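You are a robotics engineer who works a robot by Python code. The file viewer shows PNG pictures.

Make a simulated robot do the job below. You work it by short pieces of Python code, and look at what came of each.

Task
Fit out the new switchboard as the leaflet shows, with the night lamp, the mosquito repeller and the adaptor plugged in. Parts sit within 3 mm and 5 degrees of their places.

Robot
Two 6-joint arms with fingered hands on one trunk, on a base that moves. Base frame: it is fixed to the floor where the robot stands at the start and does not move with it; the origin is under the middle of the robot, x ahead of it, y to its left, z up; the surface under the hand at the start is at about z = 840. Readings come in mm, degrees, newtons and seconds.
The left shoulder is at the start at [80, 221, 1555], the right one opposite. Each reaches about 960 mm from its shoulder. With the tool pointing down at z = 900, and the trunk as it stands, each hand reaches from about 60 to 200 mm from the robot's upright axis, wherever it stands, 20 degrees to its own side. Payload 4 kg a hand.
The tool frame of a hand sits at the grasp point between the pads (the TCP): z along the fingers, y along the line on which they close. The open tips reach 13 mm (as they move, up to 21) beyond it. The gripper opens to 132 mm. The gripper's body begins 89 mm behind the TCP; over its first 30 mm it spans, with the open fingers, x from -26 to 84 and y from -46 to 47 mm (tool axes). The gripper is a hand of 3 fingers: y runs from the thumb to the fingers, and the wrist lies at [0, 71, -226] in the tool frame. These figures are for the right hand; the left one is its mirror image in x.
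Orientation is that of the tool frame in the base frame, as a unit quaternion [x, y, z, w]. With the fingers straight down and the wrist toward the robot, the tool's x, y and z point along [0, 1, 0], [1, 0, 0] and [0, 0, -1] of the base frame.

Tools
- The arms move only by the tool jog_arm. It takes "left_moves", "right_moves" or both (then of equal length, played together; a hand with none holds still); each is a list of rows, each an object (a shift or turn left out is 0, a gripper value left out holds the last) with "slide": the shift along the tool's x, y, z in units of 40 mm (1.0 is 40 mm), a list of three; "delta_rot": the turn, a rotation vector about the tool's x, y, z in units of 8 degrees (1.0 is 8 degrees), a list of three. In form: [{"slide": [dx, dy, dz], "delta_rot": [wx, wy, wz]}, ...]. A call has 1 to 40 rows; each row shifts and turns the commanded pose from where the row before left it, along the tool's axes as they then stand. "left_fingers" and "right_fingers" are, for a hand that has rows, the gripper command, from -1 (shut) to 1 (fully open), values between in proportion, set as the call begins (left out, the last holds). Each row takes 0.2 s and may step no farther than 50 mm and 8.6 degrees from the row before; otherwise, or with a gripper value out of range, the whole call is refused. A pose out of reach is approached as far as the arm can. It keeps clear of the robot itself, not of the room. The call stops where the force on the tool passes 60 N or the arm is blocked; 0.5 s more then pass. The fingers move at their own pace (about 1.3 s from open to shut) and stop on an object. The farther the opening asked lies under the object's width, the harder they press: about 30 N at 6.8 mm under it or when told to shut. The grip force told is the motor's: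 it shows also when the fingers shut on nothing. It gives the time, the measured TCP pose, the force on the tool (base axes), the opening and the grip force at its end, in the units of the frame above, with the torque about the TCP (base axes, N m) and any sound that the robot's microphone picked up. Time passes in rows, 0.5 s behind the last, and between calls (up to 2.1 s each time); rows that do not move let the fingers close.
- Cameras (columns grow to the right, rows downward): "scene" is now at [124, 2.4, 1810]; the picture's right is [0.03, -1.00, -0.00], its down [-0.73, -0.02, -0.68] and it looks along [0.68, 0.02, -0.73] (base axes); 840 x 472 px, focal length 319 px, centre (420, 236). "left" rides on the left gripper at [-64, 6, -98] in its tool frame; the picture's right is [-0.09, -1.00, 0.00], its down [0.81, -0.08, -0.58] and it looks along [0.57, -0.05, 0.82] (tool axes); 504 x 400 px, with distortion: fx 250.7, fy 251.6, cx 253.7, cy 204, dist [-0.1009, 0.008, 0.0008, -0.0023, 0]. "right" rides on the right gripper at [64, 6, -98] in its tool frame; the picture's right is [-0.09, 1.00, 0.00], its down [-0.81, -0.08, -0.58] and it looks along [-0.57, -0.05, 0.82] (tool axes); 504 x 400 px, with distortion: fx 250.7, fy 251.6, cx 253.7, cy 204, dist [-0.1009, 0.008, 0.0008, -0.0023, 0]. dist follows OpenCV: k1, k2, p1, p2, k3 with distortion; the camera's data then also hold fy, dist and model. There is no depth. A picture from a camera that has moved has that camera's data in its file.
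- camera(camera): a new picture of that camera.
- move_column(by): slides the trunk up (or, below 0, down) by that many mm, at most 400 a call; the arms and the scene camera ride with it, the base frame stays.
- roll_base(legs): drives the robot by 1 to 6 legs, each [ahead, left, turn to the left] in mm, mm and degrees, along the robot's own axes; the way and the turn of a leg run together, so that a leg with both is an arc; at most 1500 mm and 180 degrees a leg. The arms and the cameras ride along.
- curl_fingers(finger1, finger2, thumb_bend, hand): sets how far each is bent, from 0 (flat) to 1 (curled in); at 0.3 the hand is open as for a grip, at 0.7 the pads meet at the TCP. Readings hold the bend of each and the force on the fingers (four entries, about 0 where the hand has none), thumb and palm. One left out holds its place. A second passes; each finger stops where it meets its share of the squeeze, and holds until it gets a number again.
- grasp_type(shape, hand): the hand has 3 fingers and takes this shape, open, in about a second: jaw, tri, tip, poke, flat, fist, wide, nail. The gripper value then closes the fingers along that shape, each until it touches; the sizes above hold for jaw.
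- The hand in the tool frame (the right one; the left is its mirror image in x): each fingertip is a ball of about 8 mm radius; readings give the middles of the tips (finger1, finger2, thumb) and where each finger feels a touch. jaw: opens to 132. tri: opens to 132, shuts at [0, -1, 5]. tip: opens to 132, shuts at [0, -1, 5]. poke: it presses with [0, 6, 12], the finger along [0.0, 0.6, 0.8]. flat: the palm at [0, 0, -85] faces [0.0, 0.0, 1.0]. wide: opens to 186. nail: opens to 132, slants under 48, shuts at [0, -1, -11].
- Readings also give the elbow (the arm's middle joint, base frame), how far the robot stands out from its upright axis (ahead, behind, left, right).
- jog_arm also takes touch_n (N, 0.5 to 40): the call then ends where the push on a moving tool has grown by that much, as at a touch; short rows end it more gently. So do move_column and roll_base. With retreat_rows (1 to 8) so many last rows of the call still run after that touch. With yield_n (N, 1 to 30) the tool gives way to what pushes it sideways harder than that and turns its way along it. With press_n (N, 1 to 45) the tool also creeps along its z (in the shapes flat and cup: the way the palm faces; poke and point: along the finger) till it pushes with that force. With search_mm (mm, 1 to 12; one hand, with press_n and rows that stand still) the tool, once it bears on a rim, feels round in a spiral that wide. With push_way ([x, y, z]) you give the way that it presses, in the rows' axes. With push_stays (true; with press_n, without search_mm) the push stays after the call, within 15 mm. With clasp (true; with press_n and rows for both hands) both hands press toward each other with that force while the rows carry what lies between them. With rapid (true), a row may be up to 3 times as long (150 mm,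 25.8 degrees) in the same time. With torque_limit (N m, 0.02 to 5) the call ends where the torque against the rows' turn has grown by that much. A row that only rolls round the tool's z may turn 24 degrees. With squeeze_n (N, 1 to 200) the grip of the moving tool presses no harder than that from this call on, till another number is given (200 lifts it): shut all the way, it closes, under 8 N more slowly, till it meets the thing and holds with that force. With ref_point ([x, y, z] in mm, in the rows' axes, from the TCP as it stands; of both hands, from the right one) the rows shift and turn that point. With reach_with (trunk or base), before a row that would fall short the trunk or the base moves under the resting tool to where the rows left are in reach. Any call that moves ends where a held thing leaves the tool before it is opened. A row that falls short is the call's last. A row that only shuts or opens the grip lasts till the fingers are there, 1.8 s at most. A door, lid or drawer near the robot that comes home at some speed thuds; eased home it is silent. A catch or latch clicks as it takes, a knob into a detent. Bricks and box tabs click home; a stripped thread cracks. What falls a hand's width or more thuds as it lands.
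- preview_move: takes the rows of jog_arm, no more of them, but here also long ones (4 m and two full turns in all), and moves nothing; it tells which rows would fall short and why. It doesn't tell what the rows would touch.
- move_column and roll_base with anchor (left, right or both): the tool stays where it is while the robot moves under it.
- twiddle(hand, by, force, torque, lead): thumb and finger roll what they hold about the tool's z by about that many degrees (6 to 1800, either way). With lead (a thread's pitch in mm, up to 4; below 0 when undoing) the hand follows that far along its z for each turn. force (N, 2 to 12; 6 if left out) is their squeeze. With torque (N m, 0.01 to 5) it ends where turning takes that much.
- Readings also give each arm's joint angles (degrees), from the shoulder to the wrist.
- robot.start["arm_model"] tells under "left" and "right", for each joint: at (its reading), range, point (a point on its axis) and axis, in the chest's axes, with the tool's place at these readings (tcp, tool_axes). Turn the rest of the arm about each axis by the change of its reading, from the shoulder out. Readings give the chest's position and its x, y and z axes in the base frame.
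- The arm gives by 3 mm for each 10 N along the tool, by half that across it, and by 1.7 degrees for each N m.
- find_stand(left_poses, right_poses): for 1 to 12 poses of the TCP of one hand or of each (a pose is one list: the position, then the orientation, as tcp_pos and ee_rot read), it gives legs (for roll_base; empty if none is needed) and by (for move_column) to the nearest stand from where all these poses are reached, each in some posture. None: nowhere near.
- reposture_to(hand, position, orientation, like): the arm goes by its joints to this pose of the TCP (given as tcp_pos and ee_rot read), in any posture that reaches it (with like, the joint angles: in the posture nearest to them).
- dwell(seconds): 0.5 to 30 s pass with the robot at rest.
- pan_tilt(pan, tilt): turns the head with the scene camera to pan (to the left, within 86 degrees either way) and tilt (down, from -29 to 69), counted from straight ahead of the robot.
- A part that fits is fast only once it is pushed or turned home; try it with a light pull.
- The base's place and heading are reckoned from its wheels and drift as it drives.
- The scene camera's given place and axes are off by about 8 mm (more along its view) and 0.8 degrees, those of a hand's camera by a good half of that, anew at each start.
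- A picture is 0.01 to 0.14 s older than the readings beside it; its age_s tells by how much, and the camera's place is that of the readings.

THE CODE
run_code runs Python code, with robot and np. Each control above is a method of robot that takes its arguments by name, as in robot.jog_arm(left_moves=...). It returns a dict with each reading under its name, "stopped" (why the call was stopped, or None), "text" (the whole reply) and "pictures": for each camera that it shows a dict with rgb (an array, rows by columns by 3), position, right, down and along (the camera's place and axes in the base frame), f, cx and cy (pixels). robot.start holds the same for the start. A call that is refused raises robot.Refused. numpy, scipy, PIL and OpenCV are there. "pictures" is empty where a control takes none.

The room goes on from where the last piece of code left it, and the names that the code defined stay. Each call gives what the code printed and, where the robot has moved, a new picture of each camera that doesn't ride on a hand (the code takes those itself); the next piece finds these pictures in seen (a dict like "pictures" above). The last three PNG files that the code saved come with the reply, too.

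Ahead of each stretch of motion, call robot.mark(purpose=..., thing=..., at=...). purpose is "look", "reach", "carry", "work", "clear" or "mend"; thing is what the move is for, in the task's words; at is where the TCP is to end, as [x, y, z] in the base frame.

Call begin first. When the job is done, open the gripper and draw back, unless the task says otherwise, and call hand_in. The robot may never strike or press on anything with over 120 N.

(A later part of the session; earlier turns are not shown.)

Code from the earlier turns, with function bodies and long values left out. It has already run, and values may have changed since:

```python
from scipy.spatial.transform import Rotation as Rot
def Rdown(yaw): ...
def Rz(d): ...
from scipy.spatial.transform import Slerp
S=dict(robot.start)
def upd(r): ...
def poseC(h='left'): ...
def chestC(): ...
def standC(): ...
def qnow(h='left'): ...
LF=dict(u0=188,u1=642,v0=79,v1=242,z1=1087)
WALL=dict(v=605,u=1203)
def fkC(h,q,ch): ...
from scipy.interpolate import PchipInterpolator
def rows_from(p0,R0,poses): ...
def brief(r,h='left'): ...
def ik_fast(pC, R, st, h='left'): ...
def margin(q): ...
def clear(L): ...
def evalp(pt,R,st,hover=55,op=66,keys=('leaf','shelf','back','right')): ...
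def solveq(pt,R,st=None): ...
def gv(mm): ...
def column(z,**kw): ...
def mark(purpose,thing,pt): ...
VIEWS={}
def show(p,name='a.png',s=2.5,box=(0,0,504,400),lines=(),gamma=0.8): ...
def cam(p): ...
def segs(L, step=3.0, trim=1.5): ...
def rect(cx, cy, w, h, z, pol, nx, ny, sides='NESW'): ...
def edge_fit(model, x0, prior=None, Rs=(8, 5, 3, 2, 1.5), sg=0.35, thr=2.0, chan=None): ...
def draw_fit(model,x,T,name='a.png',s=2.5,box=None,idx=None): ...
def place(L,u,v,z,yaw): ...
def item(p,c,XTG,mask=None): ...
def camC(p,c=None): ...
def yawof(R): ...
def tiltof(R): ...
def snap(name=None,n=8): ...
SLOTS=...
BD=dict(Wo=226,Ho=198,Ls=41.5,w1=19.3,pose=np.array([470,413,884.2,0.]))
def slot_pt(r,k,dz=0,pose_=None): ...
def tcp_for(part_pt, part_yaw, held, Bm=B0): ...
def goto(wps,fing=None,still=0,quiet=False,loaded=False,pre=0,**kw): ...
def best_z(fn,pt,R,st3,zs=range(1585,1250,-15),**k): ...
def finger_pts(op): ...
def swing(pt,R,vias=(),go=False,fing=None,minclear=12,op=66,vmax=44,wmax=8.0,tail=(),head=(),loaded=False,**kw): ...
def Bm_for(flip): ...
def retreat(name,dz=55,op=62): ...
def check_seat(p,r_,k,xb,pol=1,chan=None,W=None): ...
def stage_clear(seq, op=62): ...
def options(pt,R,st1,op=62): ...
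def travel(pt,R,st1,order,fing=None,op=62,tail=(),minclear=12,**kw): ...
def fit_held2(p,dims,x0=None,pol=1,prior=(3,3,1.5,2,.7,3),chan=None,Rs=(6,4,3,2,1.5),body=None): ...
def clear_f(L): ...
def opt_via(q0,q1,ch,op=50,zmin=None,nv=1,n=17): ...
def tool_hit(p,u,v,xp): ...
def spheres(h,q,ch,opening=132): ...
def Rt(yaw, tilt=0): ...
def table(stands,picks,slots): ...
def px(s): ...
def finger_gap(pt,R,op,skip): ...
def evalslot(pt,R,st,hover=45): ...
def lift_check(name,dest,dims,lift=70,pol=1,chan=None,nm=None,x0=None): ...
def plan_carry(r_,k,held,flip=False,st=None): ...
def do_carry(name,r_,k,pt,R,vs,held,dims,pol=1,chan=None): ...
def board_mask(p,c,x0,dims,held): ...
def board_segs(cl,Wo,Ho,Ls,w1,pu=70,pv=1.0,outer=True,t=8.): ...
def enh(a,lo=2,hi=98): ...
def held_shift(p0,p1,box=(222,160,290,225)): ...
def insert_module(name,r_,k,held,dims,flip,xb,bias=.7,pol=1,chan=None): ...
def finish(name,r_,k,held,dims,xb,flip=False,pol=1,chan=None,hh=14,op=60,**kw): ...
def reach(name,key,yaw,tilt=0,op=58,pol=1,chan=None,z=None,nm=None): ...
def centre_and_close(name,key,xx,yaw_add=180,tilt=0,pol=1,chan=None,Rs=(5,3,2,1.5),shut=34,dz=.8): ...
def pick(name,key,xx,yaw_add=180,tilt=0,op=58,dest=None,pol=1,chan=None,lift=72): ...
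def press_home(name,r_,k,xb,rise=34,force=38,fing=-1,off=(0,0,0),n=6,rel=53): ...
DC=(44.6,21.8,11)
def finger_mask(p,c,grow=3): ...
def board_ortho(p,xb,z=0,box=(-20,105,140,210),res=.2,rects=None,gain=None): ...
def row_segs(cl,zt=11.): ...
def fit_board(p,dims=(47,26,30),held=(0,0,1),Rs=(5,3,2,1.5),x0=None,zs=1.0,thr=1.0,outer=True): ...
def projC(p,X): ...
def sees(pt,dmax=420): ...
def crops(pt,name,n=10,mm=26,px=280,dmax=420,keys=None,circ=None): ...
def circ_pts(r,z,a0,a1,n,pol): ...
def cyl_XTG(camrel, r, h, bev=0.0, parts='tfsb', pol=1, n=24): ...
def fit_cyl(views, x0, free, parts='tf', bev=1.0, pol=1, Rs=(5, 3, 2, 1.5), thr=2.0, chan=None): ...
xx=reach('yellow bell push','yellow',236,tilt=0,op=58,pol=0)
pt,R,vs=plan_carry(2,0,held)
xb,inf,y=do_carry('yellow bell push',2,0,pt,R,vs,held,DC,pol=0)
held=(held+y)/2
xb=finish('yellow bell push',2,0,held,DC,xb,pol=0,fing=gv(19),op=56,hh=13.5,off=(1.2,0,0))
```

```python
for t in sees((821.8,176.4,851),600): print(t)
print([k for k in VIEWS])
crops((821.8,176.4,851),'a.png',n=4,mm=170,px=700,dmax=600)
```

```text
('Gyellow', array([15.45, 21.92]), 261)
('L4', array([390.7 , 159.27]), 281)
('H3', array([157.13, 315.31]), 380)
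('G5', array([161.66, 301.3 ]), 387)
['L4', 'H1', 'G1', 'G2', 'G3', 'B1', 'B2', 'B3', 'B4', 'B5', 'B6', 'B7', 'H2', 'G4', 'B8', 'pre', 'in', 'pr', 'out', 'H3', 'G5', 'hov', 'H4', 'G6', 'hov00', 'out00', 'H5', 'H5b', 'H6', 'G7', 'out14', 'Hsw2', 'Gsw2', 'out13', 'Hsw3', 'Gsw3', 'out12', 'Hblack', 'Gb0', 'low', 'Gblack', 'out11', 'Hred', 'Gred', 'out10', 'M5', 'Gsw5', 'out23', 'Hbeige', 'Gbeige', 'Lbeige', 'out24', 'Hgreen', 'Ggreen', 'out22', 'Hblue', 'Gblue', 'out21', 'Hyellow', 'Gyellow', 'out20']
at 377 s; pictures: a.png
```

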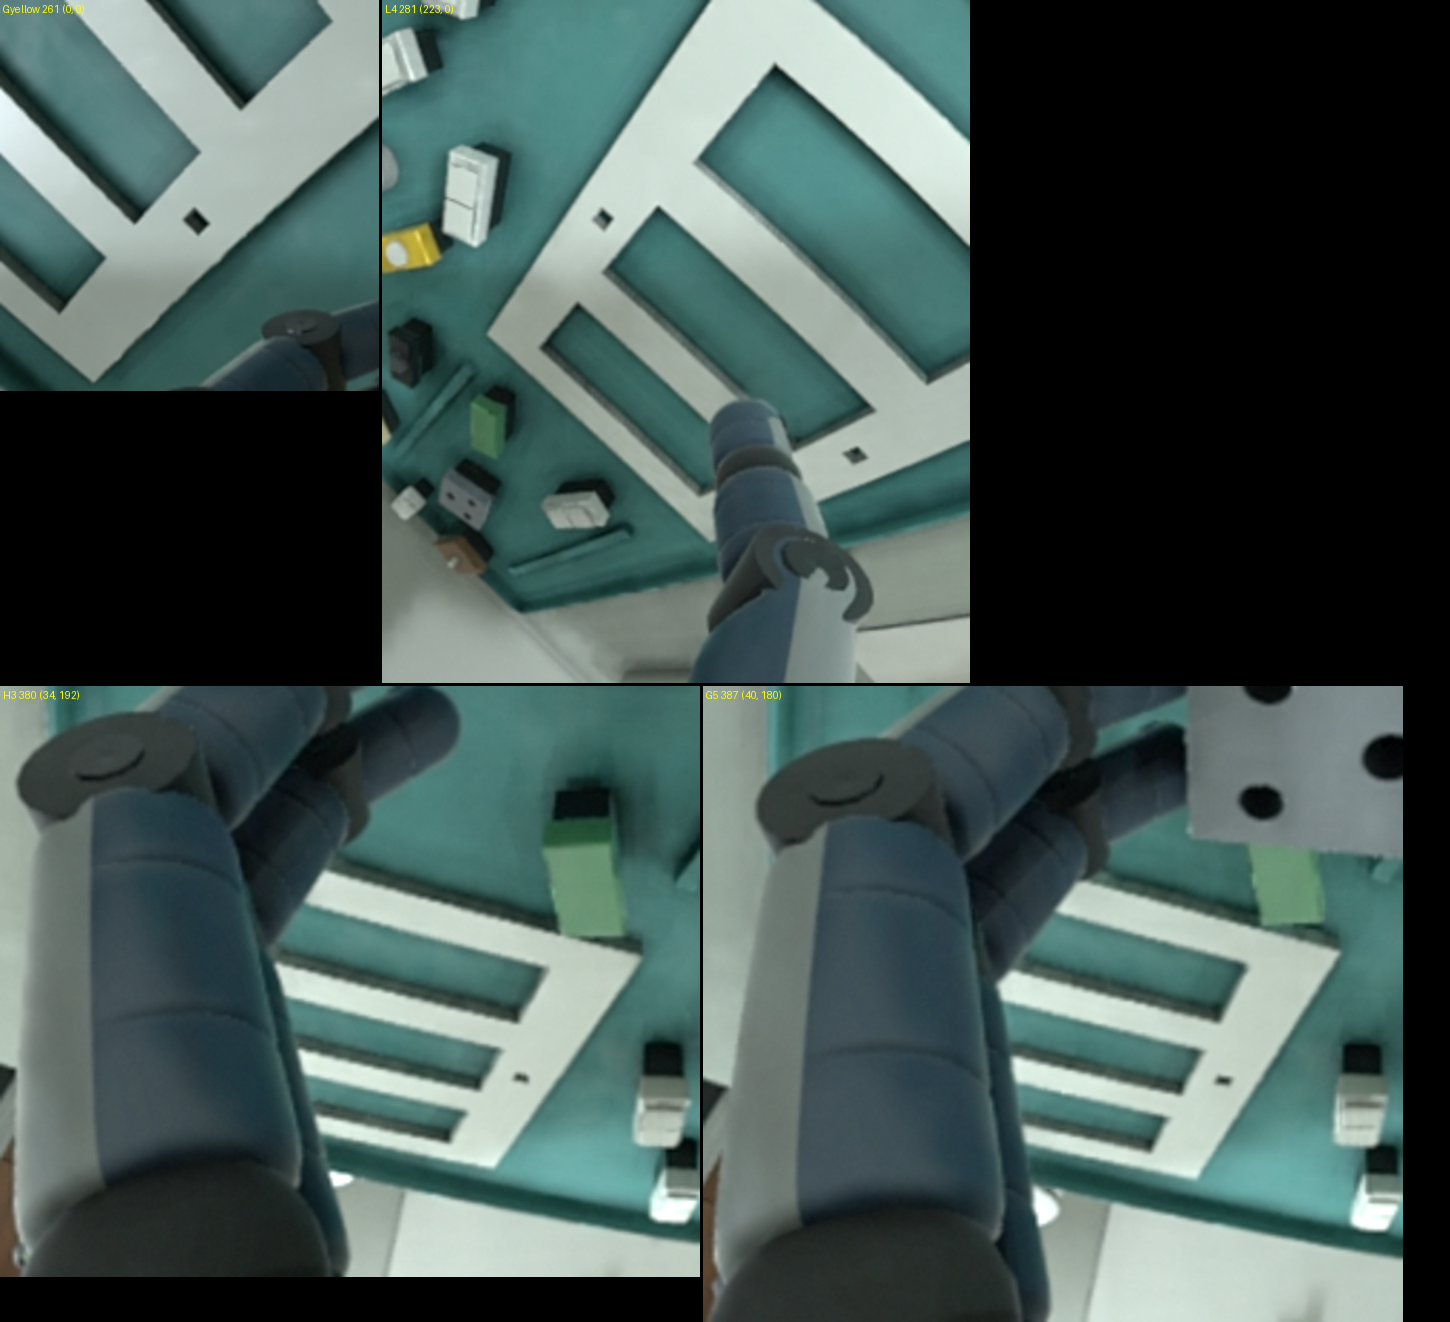

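```python
PL=dict(W=200,H=230,w=136,h=46.2,pt=70,th=6.,hole=7.,hx=84.)
def plate_model(camrel,W=200,Hh=230,w=136,h=46.2,pt=70,th=6,hole=7,hx=84,walls=True,holes=True):
    L=rect(0,0,W,Hh,0,1,30,30)
    for k in(-1,0,1): L+=rect(0,k*pt,w,h,0,-1,20,8)
    if holes:
        for s in(-1,1): L+=rect(s*hx,0,hole,hole,0,-1,3,3)
    if walls:
        for k in(-1,0,1):
            sd=''
            if camrel[1]<k*pt+h/2-60: sd+='N'
            if camrel[1]>k*pt-h/2+60: sd+='S'
            for s_ in sd:
                L+=rect(0,k*pt,w-14,h,-th,1,20,8,s_)
    return L
for key in ('L4','H3','G5','Gyellow','Hyellow'):
    p=VIEWS[key];c=cam(p);mk=finger_mask(p,c,4);x0=np.array([821.8,176.4,851,3.7,6,7,84]);cr=Rz(3.7).T@(camC(p)-x0[:3])
    model=lambda x:[item(p,c,place(plate_model(cr,th=x[4],hole=x[5],hx=x[6]),*x[:4]),mk)]
    x,sd,inf,T=edge_fit(model,x0,lambda x:(x-x0)/[9,9,3,3,3,2,2],(6,4,3,2,1.5));print(key,x,sd,inf,cr)
    if key=='L4': draw_fit(model,x,T,'a.png',s=3.2)
    if key=='Hyellow': draw_fit(model,x,T,'b.png',s=4)
```

```text
L4 [821.56 177.12 851.52   3.75  12.05   8.28  83.86] [0.05 0.06 0.09 0.03 0.13 0.17 0.13] {'n': 282, 'N': 372, 'mad': 0.1, 'inl': 1.0} [  54.03 -138.01  239.22]
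H3 [822.37 175.95 851.28   3.53   8.55   7.55  83.53] [0.15 0.37 0.22 0.07 0.13 0.39 0.24] {'n': 187, 'N': 372, 'mad': 0.09, 'inl': 1.0} [  6.78 337.05 175.86]
G5 [822.51 176.03 852.62   3.6    8.89   7.73  83.82] [0.16 0.38 0.25 0.08 0.17 0.41 0.25] {'n': 177, 'N': 372, 'mad': 0.13, 'inl': 0.99} [  9.52 332.92 197.18]
Gyellow [823.59 176.63 852.1    3.63  12.87   8.23  83.83] [0.04 0.11 0.14 0.03 0.22 0.17 0.11] {'n': 139, 'N': 372, 'mad': 0.11, 'inl': 0.93} [114.81 131.11 195.48]
Hyellow [823.11 177.26 851.72   3.59  11.95   8.33  83.85] [0.04 0.11 0.14 0.03 0.24 0.16 0.1 ] {'n': 116, 'N': 372, 'mad': 0.12, 'inl': 0.93} [111.58 129.3  178.06]
at 377 s; pictures: a.png, b.png
```

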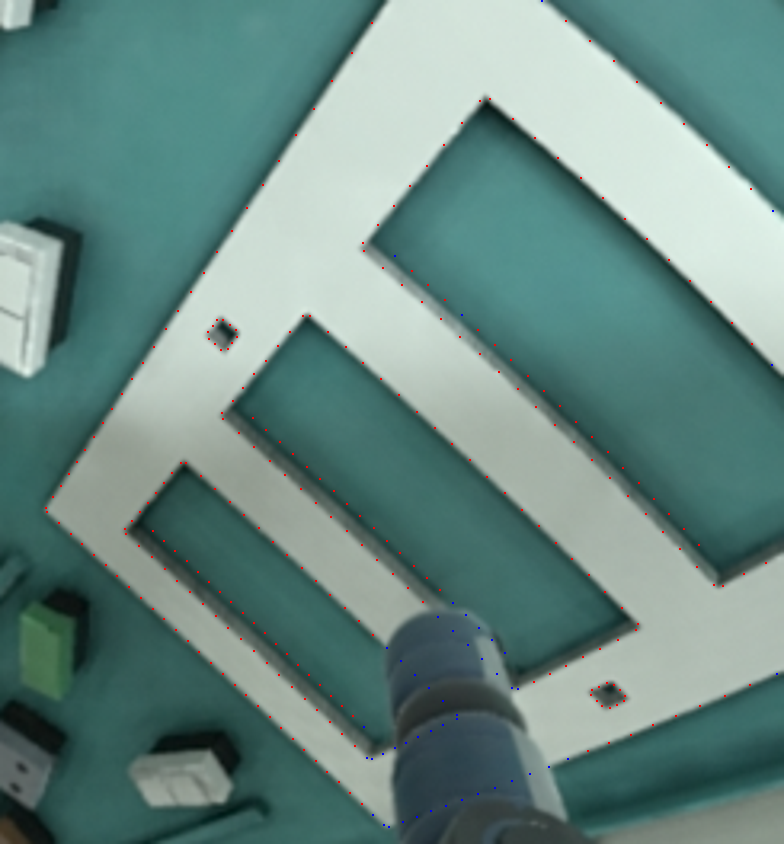

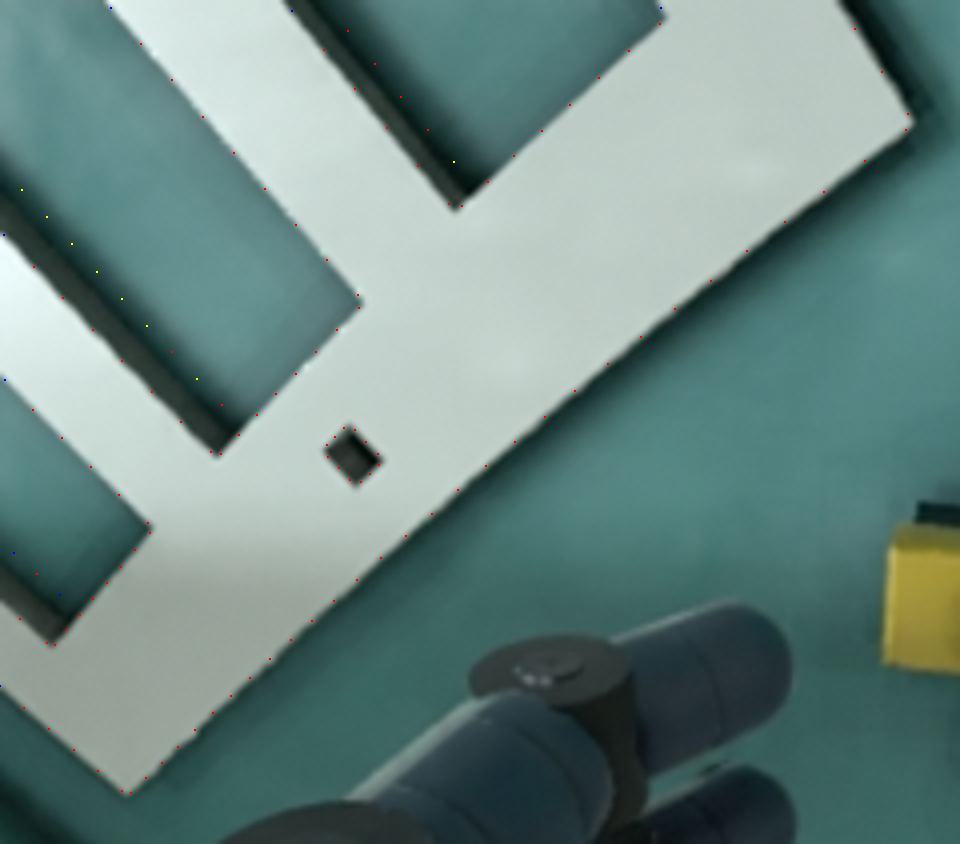

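```python
st=standC();print(LF,WALL)
for z in (1575,1560,1545,1530,1515):
    s_=(*st[:3],z)
    print(z,evalp((823,176.8,858),Rt(273.6,0),s_,op=104),evalp((466.3,414,905),Rdown(0),s_,op=104,hover=45))
for nm,pt in dict(nearstud=(466.3,330,905),farstud=(466.3,498,905),ada=(396,459,925),rep=(396,391,925),lamp=(536,459,920),knob=(466,459,910)).items():
    print(nm,best_z(evalp,pt,Rdown(0),st[:3],op=40,hover=35)[:6])
print(BD,SLOTS)
```

```text
{'u0': 183, 'u1': 610, 'v0': 73, 'v1': 228, 'z1': 1108} {'v': 590, 'u': 1180}
1575 ((125, 'leaf'), [62, -21, 0, 96, -15, -36, -157]) None
1560 ((125, 'leaf'), [62, -22, 0, 99, -14, -38, -158]) None
1545 ((125, 'leaf'), [62, -23, 0, 102, -14, -41, -159]) ((44, 'leaf'), [98, 40, 0, 29, -43, -58, -96])
1530 ((125, 'leaf'), [62, -24, 0, 105, -13, -43, -160]) ((28, 'leaf'), [98, 38, 0, 37, -41, -62, -100])
1515 ((125, 'leaf'), [62, -24, 0, 108, -12, -45, -160]) ((16, 'leaf'), [98, 36, 0, 42, -40, -65, -103])
nearstud [((13, 'leaf'), 1585, [102, 24, 0, 51, -40, -59, -103]), ((6, 'leaf'), 1570, [102, 22, 0, 55, -39, -62, -106]), ((0, 'leaf'), 1555, [102, 22, 0, 59, -38, -64, -108]), ((-6, 'leaf'), 1540, [102, 21, 0, 63, -37, -66, -110]), ((-12, 'leaf'), 1525, [102, 20, 0, 66, -37, -69, -112]), ((-17, 'leaf'), 1510, [102, 20, 0, 69, -36, -71, -113])]
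farstud [((30, 'leaf'), 1405, [95, 53, 0, 30, -39, -70, -103]), ((19, 'leaf'), 1390, [95, 52, 0, 35, -38, -73, -105]), ((13, 'leaf'), 1375, [95, 51, 0, 39, -38, -76, -108]), ((10, 'leaf'), 1360, [95, 50, 0, 42, -37, -78, -109]), ((4, 'leaf'), 1345, [95, 50, 0, 45, -37, -80, -111]), ((-2, 'leaf'), 1330, [95, 50, 0, 48, -37, -82, -112])]
ada [((33, 'leaf'), 1435, [102, 52, 0, 30, -38, -65, -108]), ((18, 'leaf'), 1420, [102, 51, 0, 35, -37, -68, -111]), ((7, 'leaf'), 1405, [102, 50, 0, 39, -36, -71, -113]), ((-4, 'leaf'), 1390, [102, 49, 0, 42, -36, -73, -115]), ((-11, 'leaf'), 1375, [102, 49, 0, 45, -35, -75, -116]), ((-16, 'leaf'), 1360, [102, 49, 0, 48, -35, -77, -118])]
rep []
lamp [((67, 'leaf'), 1525, [90, 41, 0, 35, -41, -68, -94]), ((55, 'leaf'), 1510, [90, 39, 0, 41, -40, -71, -97]), ((46, 'leaf'), 1495, [90, 38, 0, 45, -40, -73, -99]), ((39, 'leaf'), 1480, [90, 37, 0, 49, -39, -76, -101]), ((33, 'leaf'), 1465, [90, 37, 0, 53, -39, -78, -103]), ((28, 'leaf'), 1450, [90, 36, 0, 56, -38, -80, -105])]
knob [((35, 'leaf'), 1480, [96, 46, 0, 32, -40, -65, -100]), ((20, 'leaf'), 1465, [96, 44, 0, 37, -39, -68, -103]), ((8, 'leaf'), 1450, [96, 43, 0, 42, -38, -71, -106]), ((-2, 'leaf'), 1435, [96, 42, 0, 46, -38, -73, -108]), ((-10, 'leaf'), 1420, [96, 42, 0, 49, -37, -76, -109]), ((-16, 'leaf'), 1405, [96, 41, 0, 52, -37, -78, -111])]
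{'Wo': 225.7, 'Ho': 195.6, 'Ls': 41.6, 'w1': 19.4, 'pose': array([466., 414., 884.,   0.])} {0: [(-56.25, 1), (-22.5, 2), (11.25, 1), (45, 2)], 1: [(-56.25, 1), (-33.75, 1), (-11.25, 1), (11.25, 1), (45, 2)], 2: [(-56.25, 1), (-33.75, 1), (-11.25, 1), (11.25, 1), (45, 2)]}
at 377 s; pictures: none, as the robot has not moved
```

```python
st=standC();st1=(*st[:3],1536)
print(evalp((466.3,414,905),Rdown(0),st1,op=104,hover=45))
R=Rt(273.6,0);hov=np.array([823,176.8,912.])
q1=solveq(hov,R,st1);p_,R_=fkC('left',q1,chestC())
vs=opt_via(qnow(),q1,chestC(),104,zmin=940)
swing(p_,R_,vias=vs,op=104)
mark('reach','cover plate',(823,176.8,858))
swing(p_,R_,vias=vs,op=104,go=True,fing=gv(106))
column(1536)
pc=snap('Hplate');show(pc,'b.png',1.8)
def fit_plate(p,x0,Rs=(7,5,3,2,1.5),grow=4):
    c=cam(p);mk=finger_mask(p,c,grow);x0=np.array(x0,float)
    model=lambda x:[item(p,c,place(plate_model(None,hole=8.1,hx=83.9,walls=False),*x[:4]),mk)]
    x,sd,inf,T=edge_fit(model,x0,lambda x:(x-x0)/[9,9,3,3],Rs);return x,sd,inf,(model,x,T)
xp,sd,inf,dbg=fit_plate(pc,(823,176.8,851.7,3.6));print(xp,sd,inf);draw_fit(*dbg,'a.png',s=1.8,box=(0,0,504,400))
```

```text
((34, 'leaf'), [98, 39, 0, 34, -42, -60, -98])
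({'leaf': (34, 5), 'shelf': (147, 0), 'counter': (85, 6), 'back': (176, 3), 'right': (224, 1)}, 945, 9)
12 [[531, 358, 962], [587, 348, 954], [642, 329, 949], [696, 302, 946], [746, 266, 945], [791, 224, 947]] every row is in reach
({'leaf': (34, 5), 'shelf': (147, 0), 'counter': (85, 6), 'back': (176, 3), 'right': (224, 1)}, 945, 9)
t 380.6 stop None pC [828.36 178.21 950.1 ] q [62.9, -24.9, 0.0, 113.9, -10.7, -50.3, -162.7] F [-0.8, 0.0, 0.7] T [-0.01, -0.01, 0.0] open 106.5 grip 0.0 stand [ 782.27 -341.96   17.69 1576.2 ]
t 381.7 stop None pC [827.15 178.05 910.1 ] q [62.9, -24.8, 0.0, 114.0, -10.7, -50.4, -162.7] F [-0.1, 0.2, -1.1] T [0.04, -0.01, -0.01] open 106.5 grip 0.1 stand [ 782.27 -341.96   17.69 1534.6 ]
[822.43 177.44 851.42   3.69] [0.04 0.03 0.05 0.03] {'n': 226, 'N': 312, 'mad': 0.21, 'inl': 0.96}
at 382 s; pictures: scene, b.png, a.png
```

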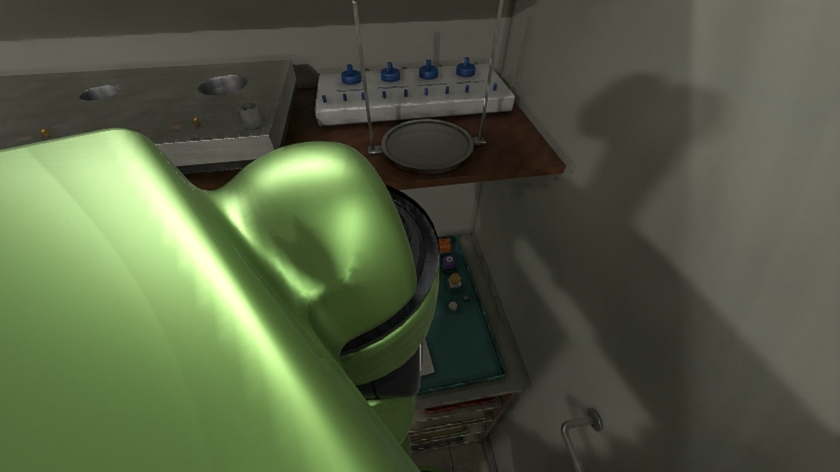

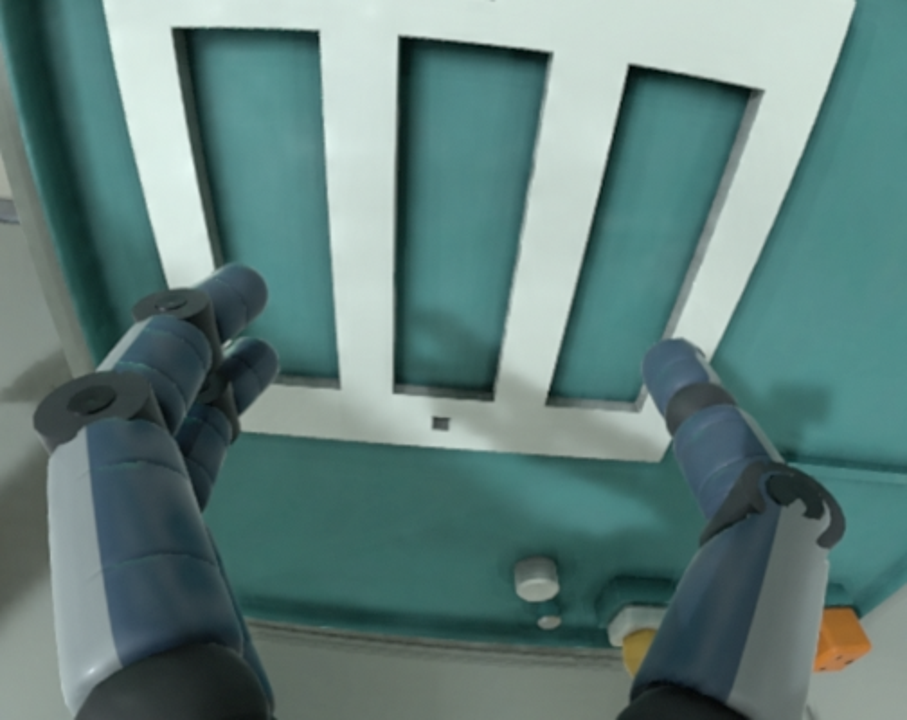

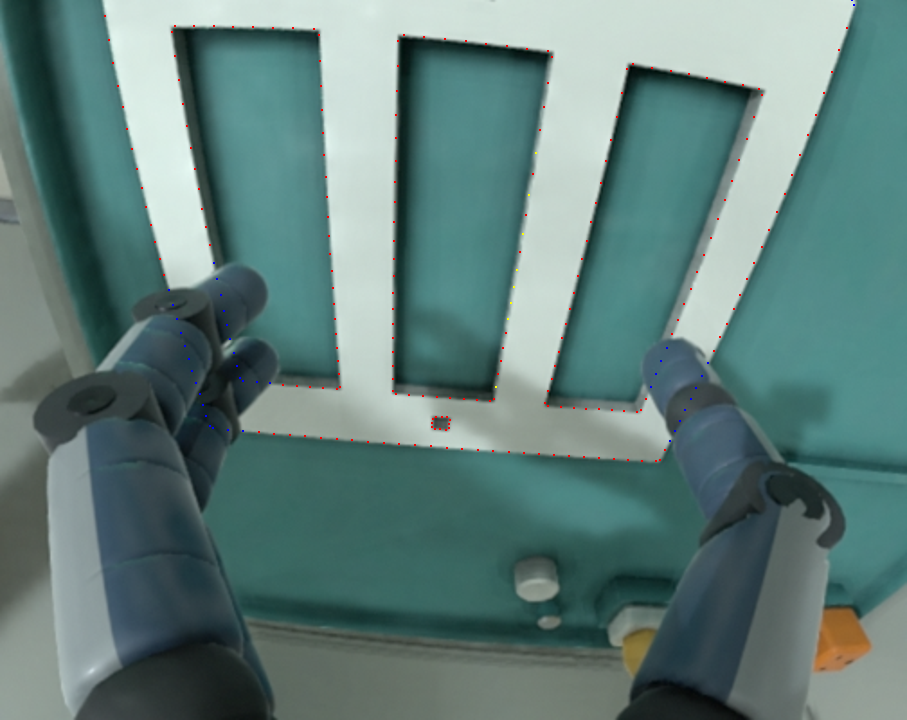

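```python
print(S['left_fingertips'])
Rg=Rt(273.69,0);g=np.array([822.4,177.4,858.]);g[:2]-=(Rg@[.7,0,0])[:2]
mark('reach','cover plate',g)
goto([(g+[0,0,26],Rg,1),(g+[0,0,11],Rg,1),(g+[0,0,5],Rg,1)],fing=gv(103),quiet=True)
pc=snap('low');xp,sd,inf,dbg=fit_plate(pc,xp);print(xp,inf,poseC()[0],yawof(poseC()[1]),tiltof(poseC()[1]))
g=np.array([xp[0],xp[1],xp[2]+6.5]);Rg=Rt(270+xp[3],0);g[:2]-=(Rg@[.7,0,0])[:2]
r=goto([(g+[0,0,1],Rg,1),(g-[0,0,4],Rg,3)],touch_n=2.5)
print(S['left_fingertips'],S['left_finger forces'])
pc=snap('low');xp,sd,inf,dbg=fit_plate(pc,xp);print(xp,inf,poseC()[0],yawof(poseC()[1]),tiltof(poseC()[1]));draw_fit(*dbg,'a.png',s=1.8,box=(0,0,504,400))
```

```text
[[-11.9, 61.0, 5.8], [11.8, 60.7, 5.2], [0.2, -62.3, 4.0]]
[822.11 179.15 851.53   3.64] {'n': 204, 'N': 312, 'mad': 0.25, 'inl': 0.97} [820.85 179.09 863.05] 273.6419051833867 [-0.11 -0.04]
t 384.2 stop stopped in row 4 (left hand): the force on the tool changed by as much as was asked; the commanded pose now lies on the row's line, as far along as the tool got pC [821.64 176.49 856.5 ] q [63.9, -23.6, 0.0, 104.2, -11.9, -42.0, -161.7] F [-0.2, -0.4, 0.2] T [-0.08, 0.06, 0.03] open 105.5 grip 0.0 stand [ 782.27 -341.96   17.69 1534.6 ]
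  >> stopped in row 4 (left hand): the force on the tool changed by as much as was asked; the commanded pose now lies on the row's line, as far along as the tool got
[[-12.3, 60.4, 5.4], [12.1, 60.1, 5.5], [0.4, -60.8, 5.2]] [0.1, 0.4, 0.0, 0.0, 0.1, 0.0]
[822.47 177.25 850.61   3.6 ] {'n': 197, 'N': 312, 'mad': 0.24, 'inl': 0.97} [821.86 177.97 857.22] 273.6136833730046 [-0.12 -0.12]
at 384 s; pictures: scene, a.png
```

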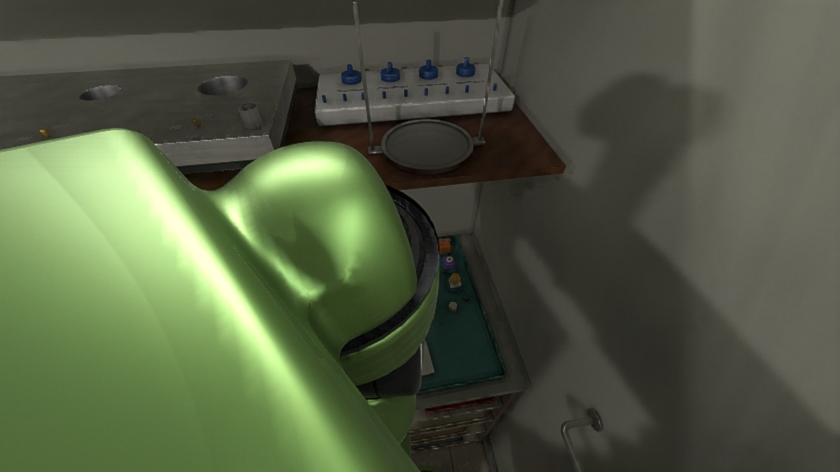

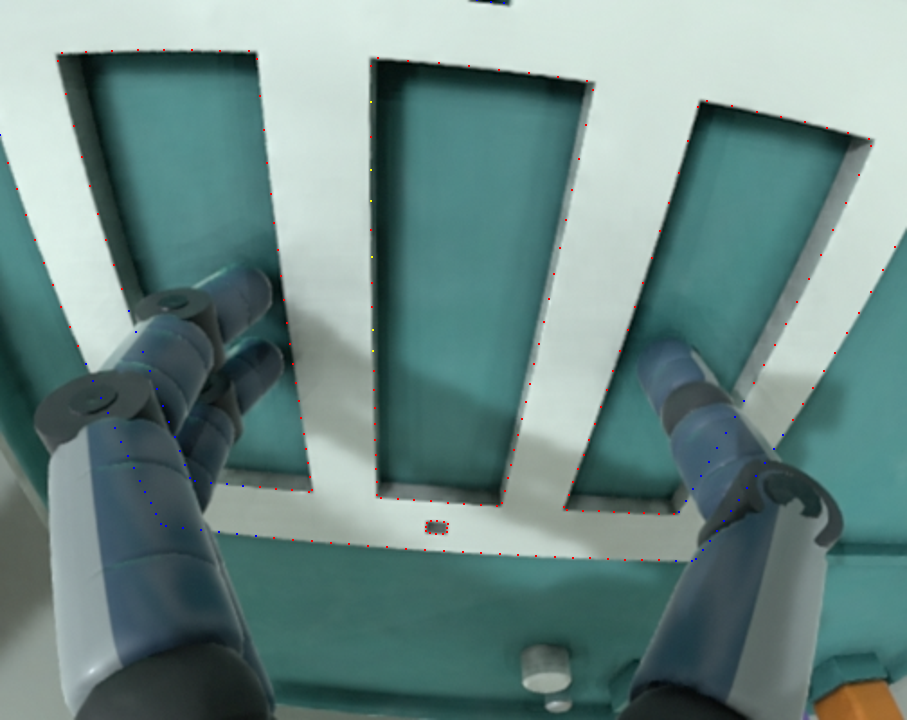

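```python
r=upd(robot.jog_arm(left_moves=[dict(slide=[0,0,0])]*2,left_fingers=gv(80),squeeze_n=18,press_n=3));brief(r)
print(S['left_fingertips'],S['left_finger forces'])
pc=snap('low');xp,sd,inf,dbg=fit_plate(pc,xp);print(xp,inf,poseC()[0])
```

```text
t 385.6 stop None pC [821.15 176.58 858.  ] q [63.8, -23.7, 0.0, 104.3, -12.1, -42.0, -161.5] F [-0.1, -0.4, 2.2] T [-0.07, 0.0, 0.0] open 88.9 grip 18.2 stand [ 782.27 -341.96   17.69 1534.7 ]
[[-11.7, 52.7, 5.8], [12.3, 52.9, 5.0], [0.0, -52.5, 4.1]] [8.7, 8.8, 0.1, 0.0, 16.1, 0.0]
[822.79 177.24 850.99   3.7 ] {'n': 190, 'N': 312, 'mad': 0.24, 'inl': 0.98} [822.6  177.21 858.14]
at 386 s; pictures: scene
```

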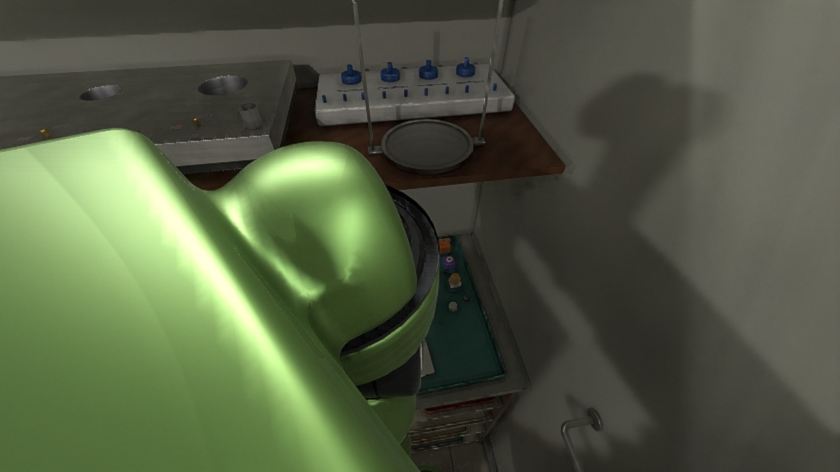

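```python
def fit_held_plate(p,y0=(0,0,7,0,0,0),Rs=(6,4,3,2,1.5)):
    c=cam(p);s_=p['S'];R=Rot.from_quat(s_['left_ee_rot']).as_matrix();t=np.array(s_['left_tcp_pos']);mk=finger_mask(p,c,4)
    X,T_,G=segs(plate_model(None,hole=8.1,hx=83.9,walls=False));y0=np.array(y0,float)
    def model(y):
        M=R@Rot.from_rotvec(np.radians(y[3:])).as_matrix()@BP
        return [(p,c,X@M.T+R@y[:3]+t,T_@M.T,G,mk)]
    y,sd,inf,T=edge_fit(model,y0,lambda y:(y-y0)/5,Rs);return y,sd,inf,(model,y,T)
BP=np.diag([1.,-1,-1])
y0,sd,inf,dbg=fit_held_plate(pc);print('on tray',y0,inf)
p,R=poseC();mark('carry','cover plate',(466.3,414,910))
r=goto([(p+[0,0,24],R,3)])
print(S['left_fingertips'],S['left_finger forces'])
pc=snap('Gplate0');hp,sd,inf,dbg=fit_held_plate(pc,y0);print(hp,sd,inf);draw_fit(*dbg,'a.png',s=1.8,box=(0,0,504,400))
```

```text
on tray [ 0.22  0.12  7.15  0.18  0.04 -0.03] {'n': 190, 'N': 312, 'mad': 0.16, 'inl': 0.95}
t 386.7 stop None pC [822.1  175.55 879.5 ] q [63.9, -24.6, 0.0, 108.7, -11.3, -45.3, -162.6] F [0.1, 0.2, -1.9] T [0.0, -0.03, 0.01] open 89.1 grip 18.0 stand [ 782.2  -341.89   17.69 1534.6 ]
[[-12.0, 52.0, 6.0], [11.7, 51.9, 6.4], [0.0, -52.5, 4.1]] [7.4, 7.6, 0.1, 0.0, 13.7, 0.0]
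[ 0.19 -0.03  7.97 -0.03  0.04 -0.03] [0.03 0.03 0.03 0.03 0.03 0.02] {'n': 182, 'N': 312, 'mad': 0.15, 'inl': 0.95}
at 387 s; pictures: scene, a.png
```

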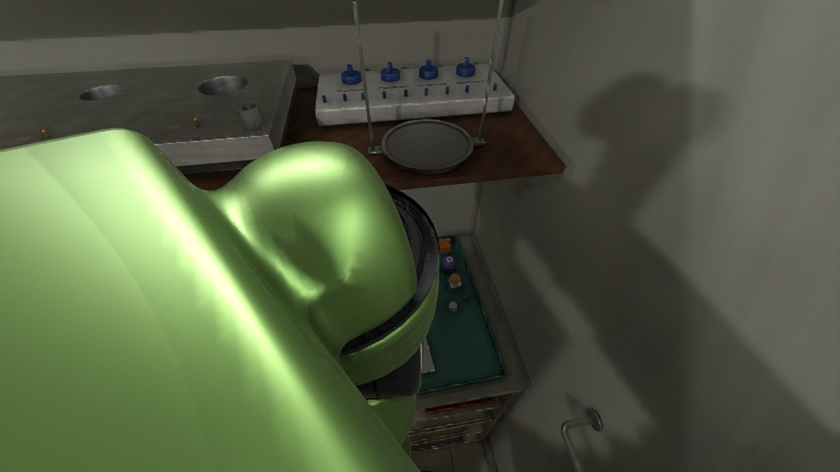

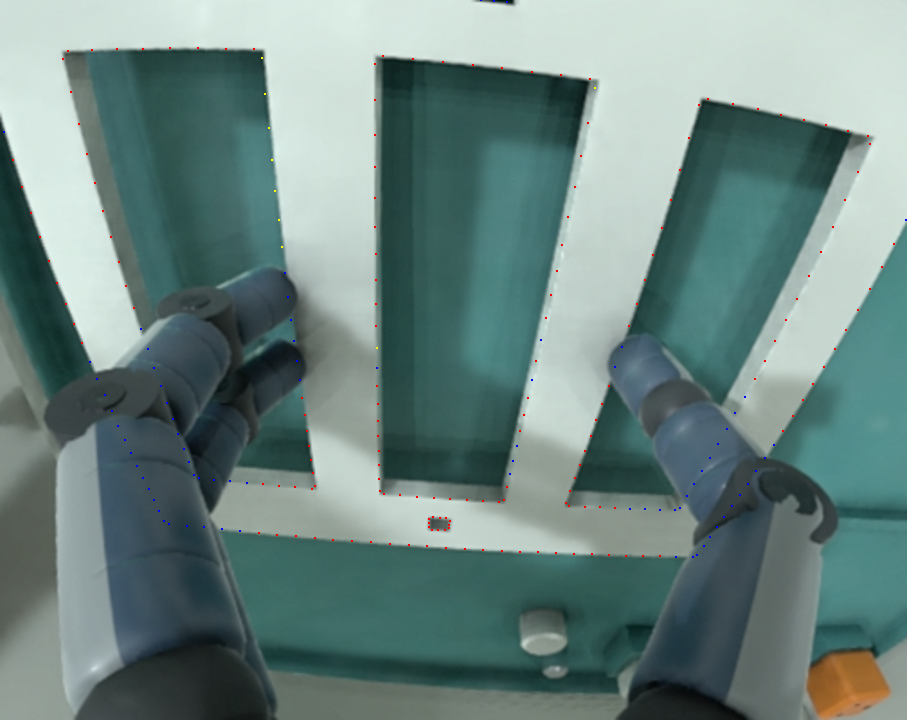

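```python
pc=snap();h1,sd,inf,dbg=fit_held_plate(pc,hp);print(h1)
r=upd(robot.dwell(seconds=1.5));brief(r);print(S['left_fingertips'],S['left_finger forces'])
pc=snap();h2,sd,inf,dbg=fit_held_plate(pc,hp);print(h2)
```

```text
[ 0.19 -0.03  7.97 -0.03  0.04 -0.03]
t 388.2 stop None pC [822.11 175.84 879.5 ] q [63.9, -24.6, 0.0, 108.6, -11.3, -45.3, -162.6] F [0.2, 0.2, -2.3] T [-0.01, 0.02, 0.0] open 89.1 grip 18.0 stand [ 782.27 -341.96   17.69 1534.6 ]
[[-12.0, 52.0, 6.0], [11.7, 51.9, 6.4], [0.0, -52.5, 4.1]] [7.5, 7.6, 0.1, 0.0, 13.6, 0.0]
[ 0.19 -0.03  7.98 -0.02  0.03 -0.03]
at 388 s; pictures: scene
```

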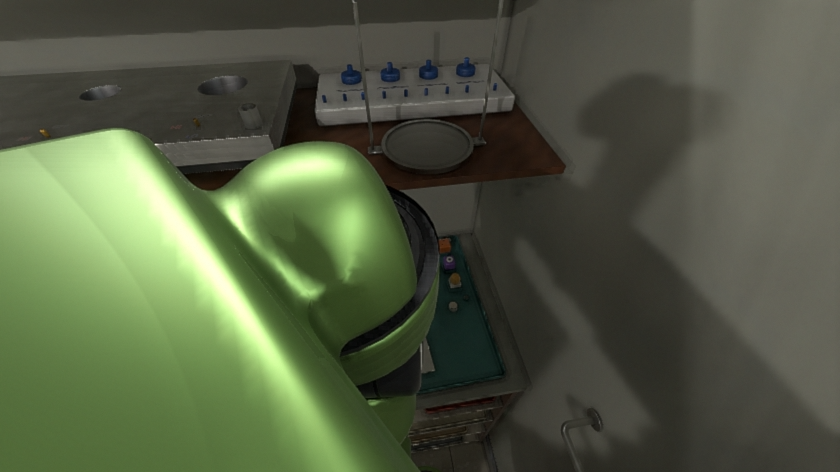

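```python
from scipy.interpolate import CubicSpline
hp=h2.copy()
pt,R1=tcp_for(np.array([466.3,414,884.3+17+6.5+16]),0+90,hp,BP);print(pt,yawof(R1))
p0,R0=poseC();Y0=yawof(R0)
W=np.array([[*p0,Y0],[812,240,905,Y0+3],[775,335,928,Y0+24],[690,402,934,Y0+58],[575,416,934,Y0+82],[*pt,360]])
d=np.r_[0,np.cumsum(np.linalg.norm(np.diff(W[:,:3],axis=0),axis=1))];cs=PchipInterpolator(d,W)
dense=[(w[:3],Rdown(w[3])) for w in cs(np.linspace(0,d[-1],80))];dense[0]=(p0,R0);dense[-1]=(pt,R1)
O_=np.array([[x,y,14.5] for x in np.linspace(-100,100,9) for y in np.linspace(-115,115,9)])
ch=chestC()
for p,R in dense[::8]+dense[-1:]:
    X=O_@R.T+p;q=ik_fast(p,R,standC());c=clear(spheres('left',q,ch,90));m=X[:,0]<660
    print(p.round(0),round(yawof(R)),'minv near leaflet',X[m,1].min().round(0) if m.any() else None,'maxv',X[:,1].max().round(0),'maxu',X[:,0].max().round(0),'margin',round(margin(q)),q[3].round(),c['leaf'],c['shelf'])
def ease_rows(dense,n):
    d=np.r_[0,np.cumsum([max(np.linalg.norm(b[0]-a[0]),np.degrees(Rot.from_matrix(a[1].T@b[1]).magnitude())*2.5,1e-6) for a,b in zip(dense[:-1],dense[1:])])]
    t=np.arange(n)+.5;w=np.minimum(1,np.minimum(t,n-t)/4);ss=np.cumsum(w)/w.sum()*d[-1]
    sl=Slerp(d,Rot.from_matrix([x[1] for x in dense]));Pp=np.array([x[0] for x in dense])
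    return [(np.array([np.interp(s_,d,Pp[:,i]) for i in range(3)]),sl(min(s_,d[-1])).as_matrix()) for s_ in ss]
rows=rows_from(p0,R0,ease_rows(dense,22));print(max(np.linalg.norm(r_['slide'])*40 for r_ in rows),max(np.linalg.norm(r_['delta_rot'])*8 for r_ in rows))
print(robot.preview_move(left_moves=rows)['text'][:300])
show(VIEWS['hov'],'a.png',1.8)
```

```text
[466.33 413.82 931.78] 359.9687510838953
[822. 177. 879.] 274 minv near leaflet None maxv 298.0 maxu 929.0 margin 11 108.0 (127, 5) (258, 3)
[815. 224. 899.] 276 minv near leaflet None maxv 348.0 maxu 926.0 margin 9 107.0 (124, 5) (230, 3)
[804. 272. 914.] 281 minv near leaflet None maxv 404.0 maxu 924.0 margin 12 104.0 (124, 5) (214, 3)
[784. 319. 926.] 293 minv near leaflet 360.0 maxv 464.0 maxu 921.0 margin 23 98.0 (125, 5) (203, 3)
[756. 359. 931.] 307 minv near leaflet 322.0 maxv 511.0 maxu 905.0 margin 35 91.0 (124, 5) (198, 3)
[713. 393. 934.] 324 minv near leaflet 312.0 maxv 541.0 maxu 865.0 margin 32 81.0 (121, 5) (185, 0)
[666. 407. 934.] 338 minv near leaflet 303.0 maxv 542.0 maxu 810.0 margin 28 74.0 (110, 2) (166, 0)
[615. 414. 934.] 350 minv near leaflet 306.0 maxv 532.0 maxu 745.0 margin 23 66.0 (81, 2) (145, 0)
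[563. 416. 934.] 356 minv near leaflet 311.0 maxv 523.0 maxu 683.0 margin 18 60.0 (55, 2) (129, 0)
[511. 416. 933.] 359 minv near leaflet 314.0 maxv 517.0 maxu 628.0 margin 13 52.0 (37, 2) (115, 0)
[466. 414. 932.] 360 minv near leaflet 314.0 maxv 514.0 maxu 581.0 margin 9 45.0 (36, 2) (96, 1)
28.32053035754877 9.035081379862165
every row is in reach
left fingertips at the last pose, as now bent (base frame): [[982.0, -46.0, 927.0], [998.0, -28.0, 927.0], [914.0, 34.0, 929.0]]
at 388 s; pictures: scene, a.png
```

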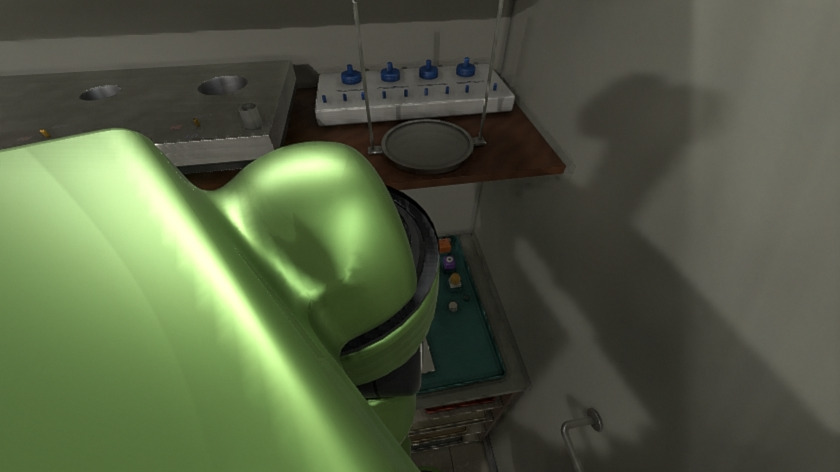

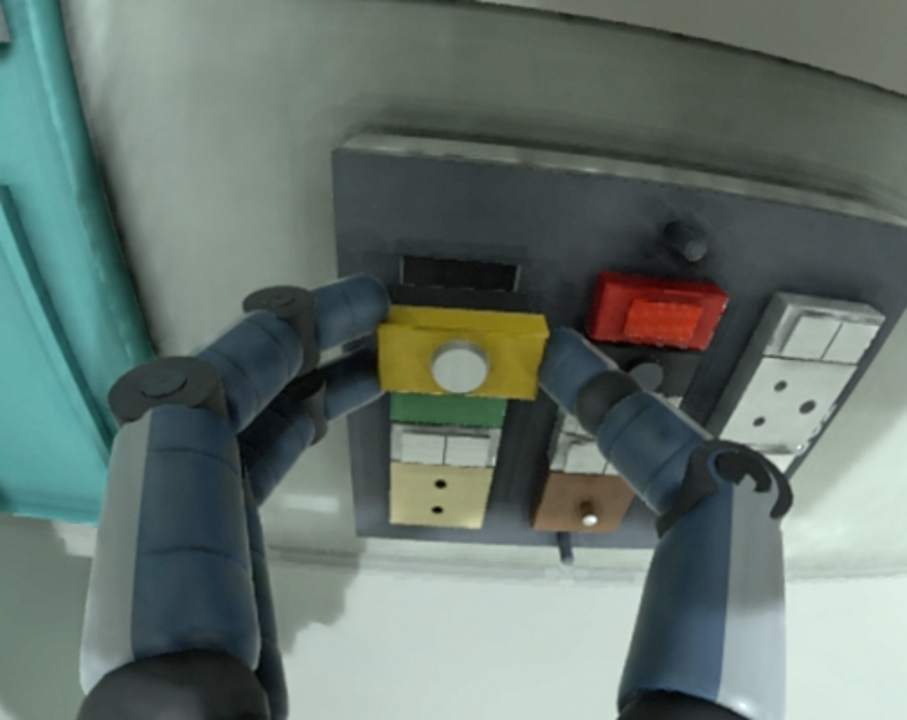

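```python
rows=rows_from(p0,R0,ease_rows(dense,26));print(max(np.linalg.norm(r_['delta_rot'])*8 for r_ in rows))
mark('carry','cover plate',(466.3,414,912))
r=upd(robot.jog_arm(left_moves=rows));brief(r);print(S['left_fingertips'],S['left_finger forces'])
pc=snap('Pl1');hp,sd,inf,dbg=fit_held_plate(pc,hp);print(hp,sd,inf,poseC()[0],yawof(poseC()[1]));draw_fit(*dbg,'a.png',s=2.4,box=(0,0,504,400))
```

```text
7.392203325348566
t 390.1 stop stopped in row 8 (left hand): the held thing left the tool; the commanded pose is now the measured one pC [804.93 266.23 913.7 ] q [68.2, -11.7, 0.0, 104.6, -11.4, -54.4, -161.8] F [0.0, -0.2, -0.3] T [0.03, 0.01, 0.0] open 80.0 grip 0.0 stand [ 782.27 -341.82   17.69 1534.7 ]
  >> stopped in row 8 (left hand): the held thing left the tool; the commanded pose is now the measured one
[[-12.3, 47.8, 4.5], [12.6, 47.3, 4.5], [-0.1, -48.5, 4.2]] [0.1, 0.1, 0.1, 0.1, 0.1, 0.0]
[ 4.26  4.63 18.42  2.09 -2.09  4.35] [0.04 0.1  0.3  0.18 0.11 0.04] {'n': 47, 'N': 312, 'mad': 0.15, 'inl': 0.79} [805.5  267.5  916.03] 280.3999048908561
at 390 s; pictures: scene, a.png
```

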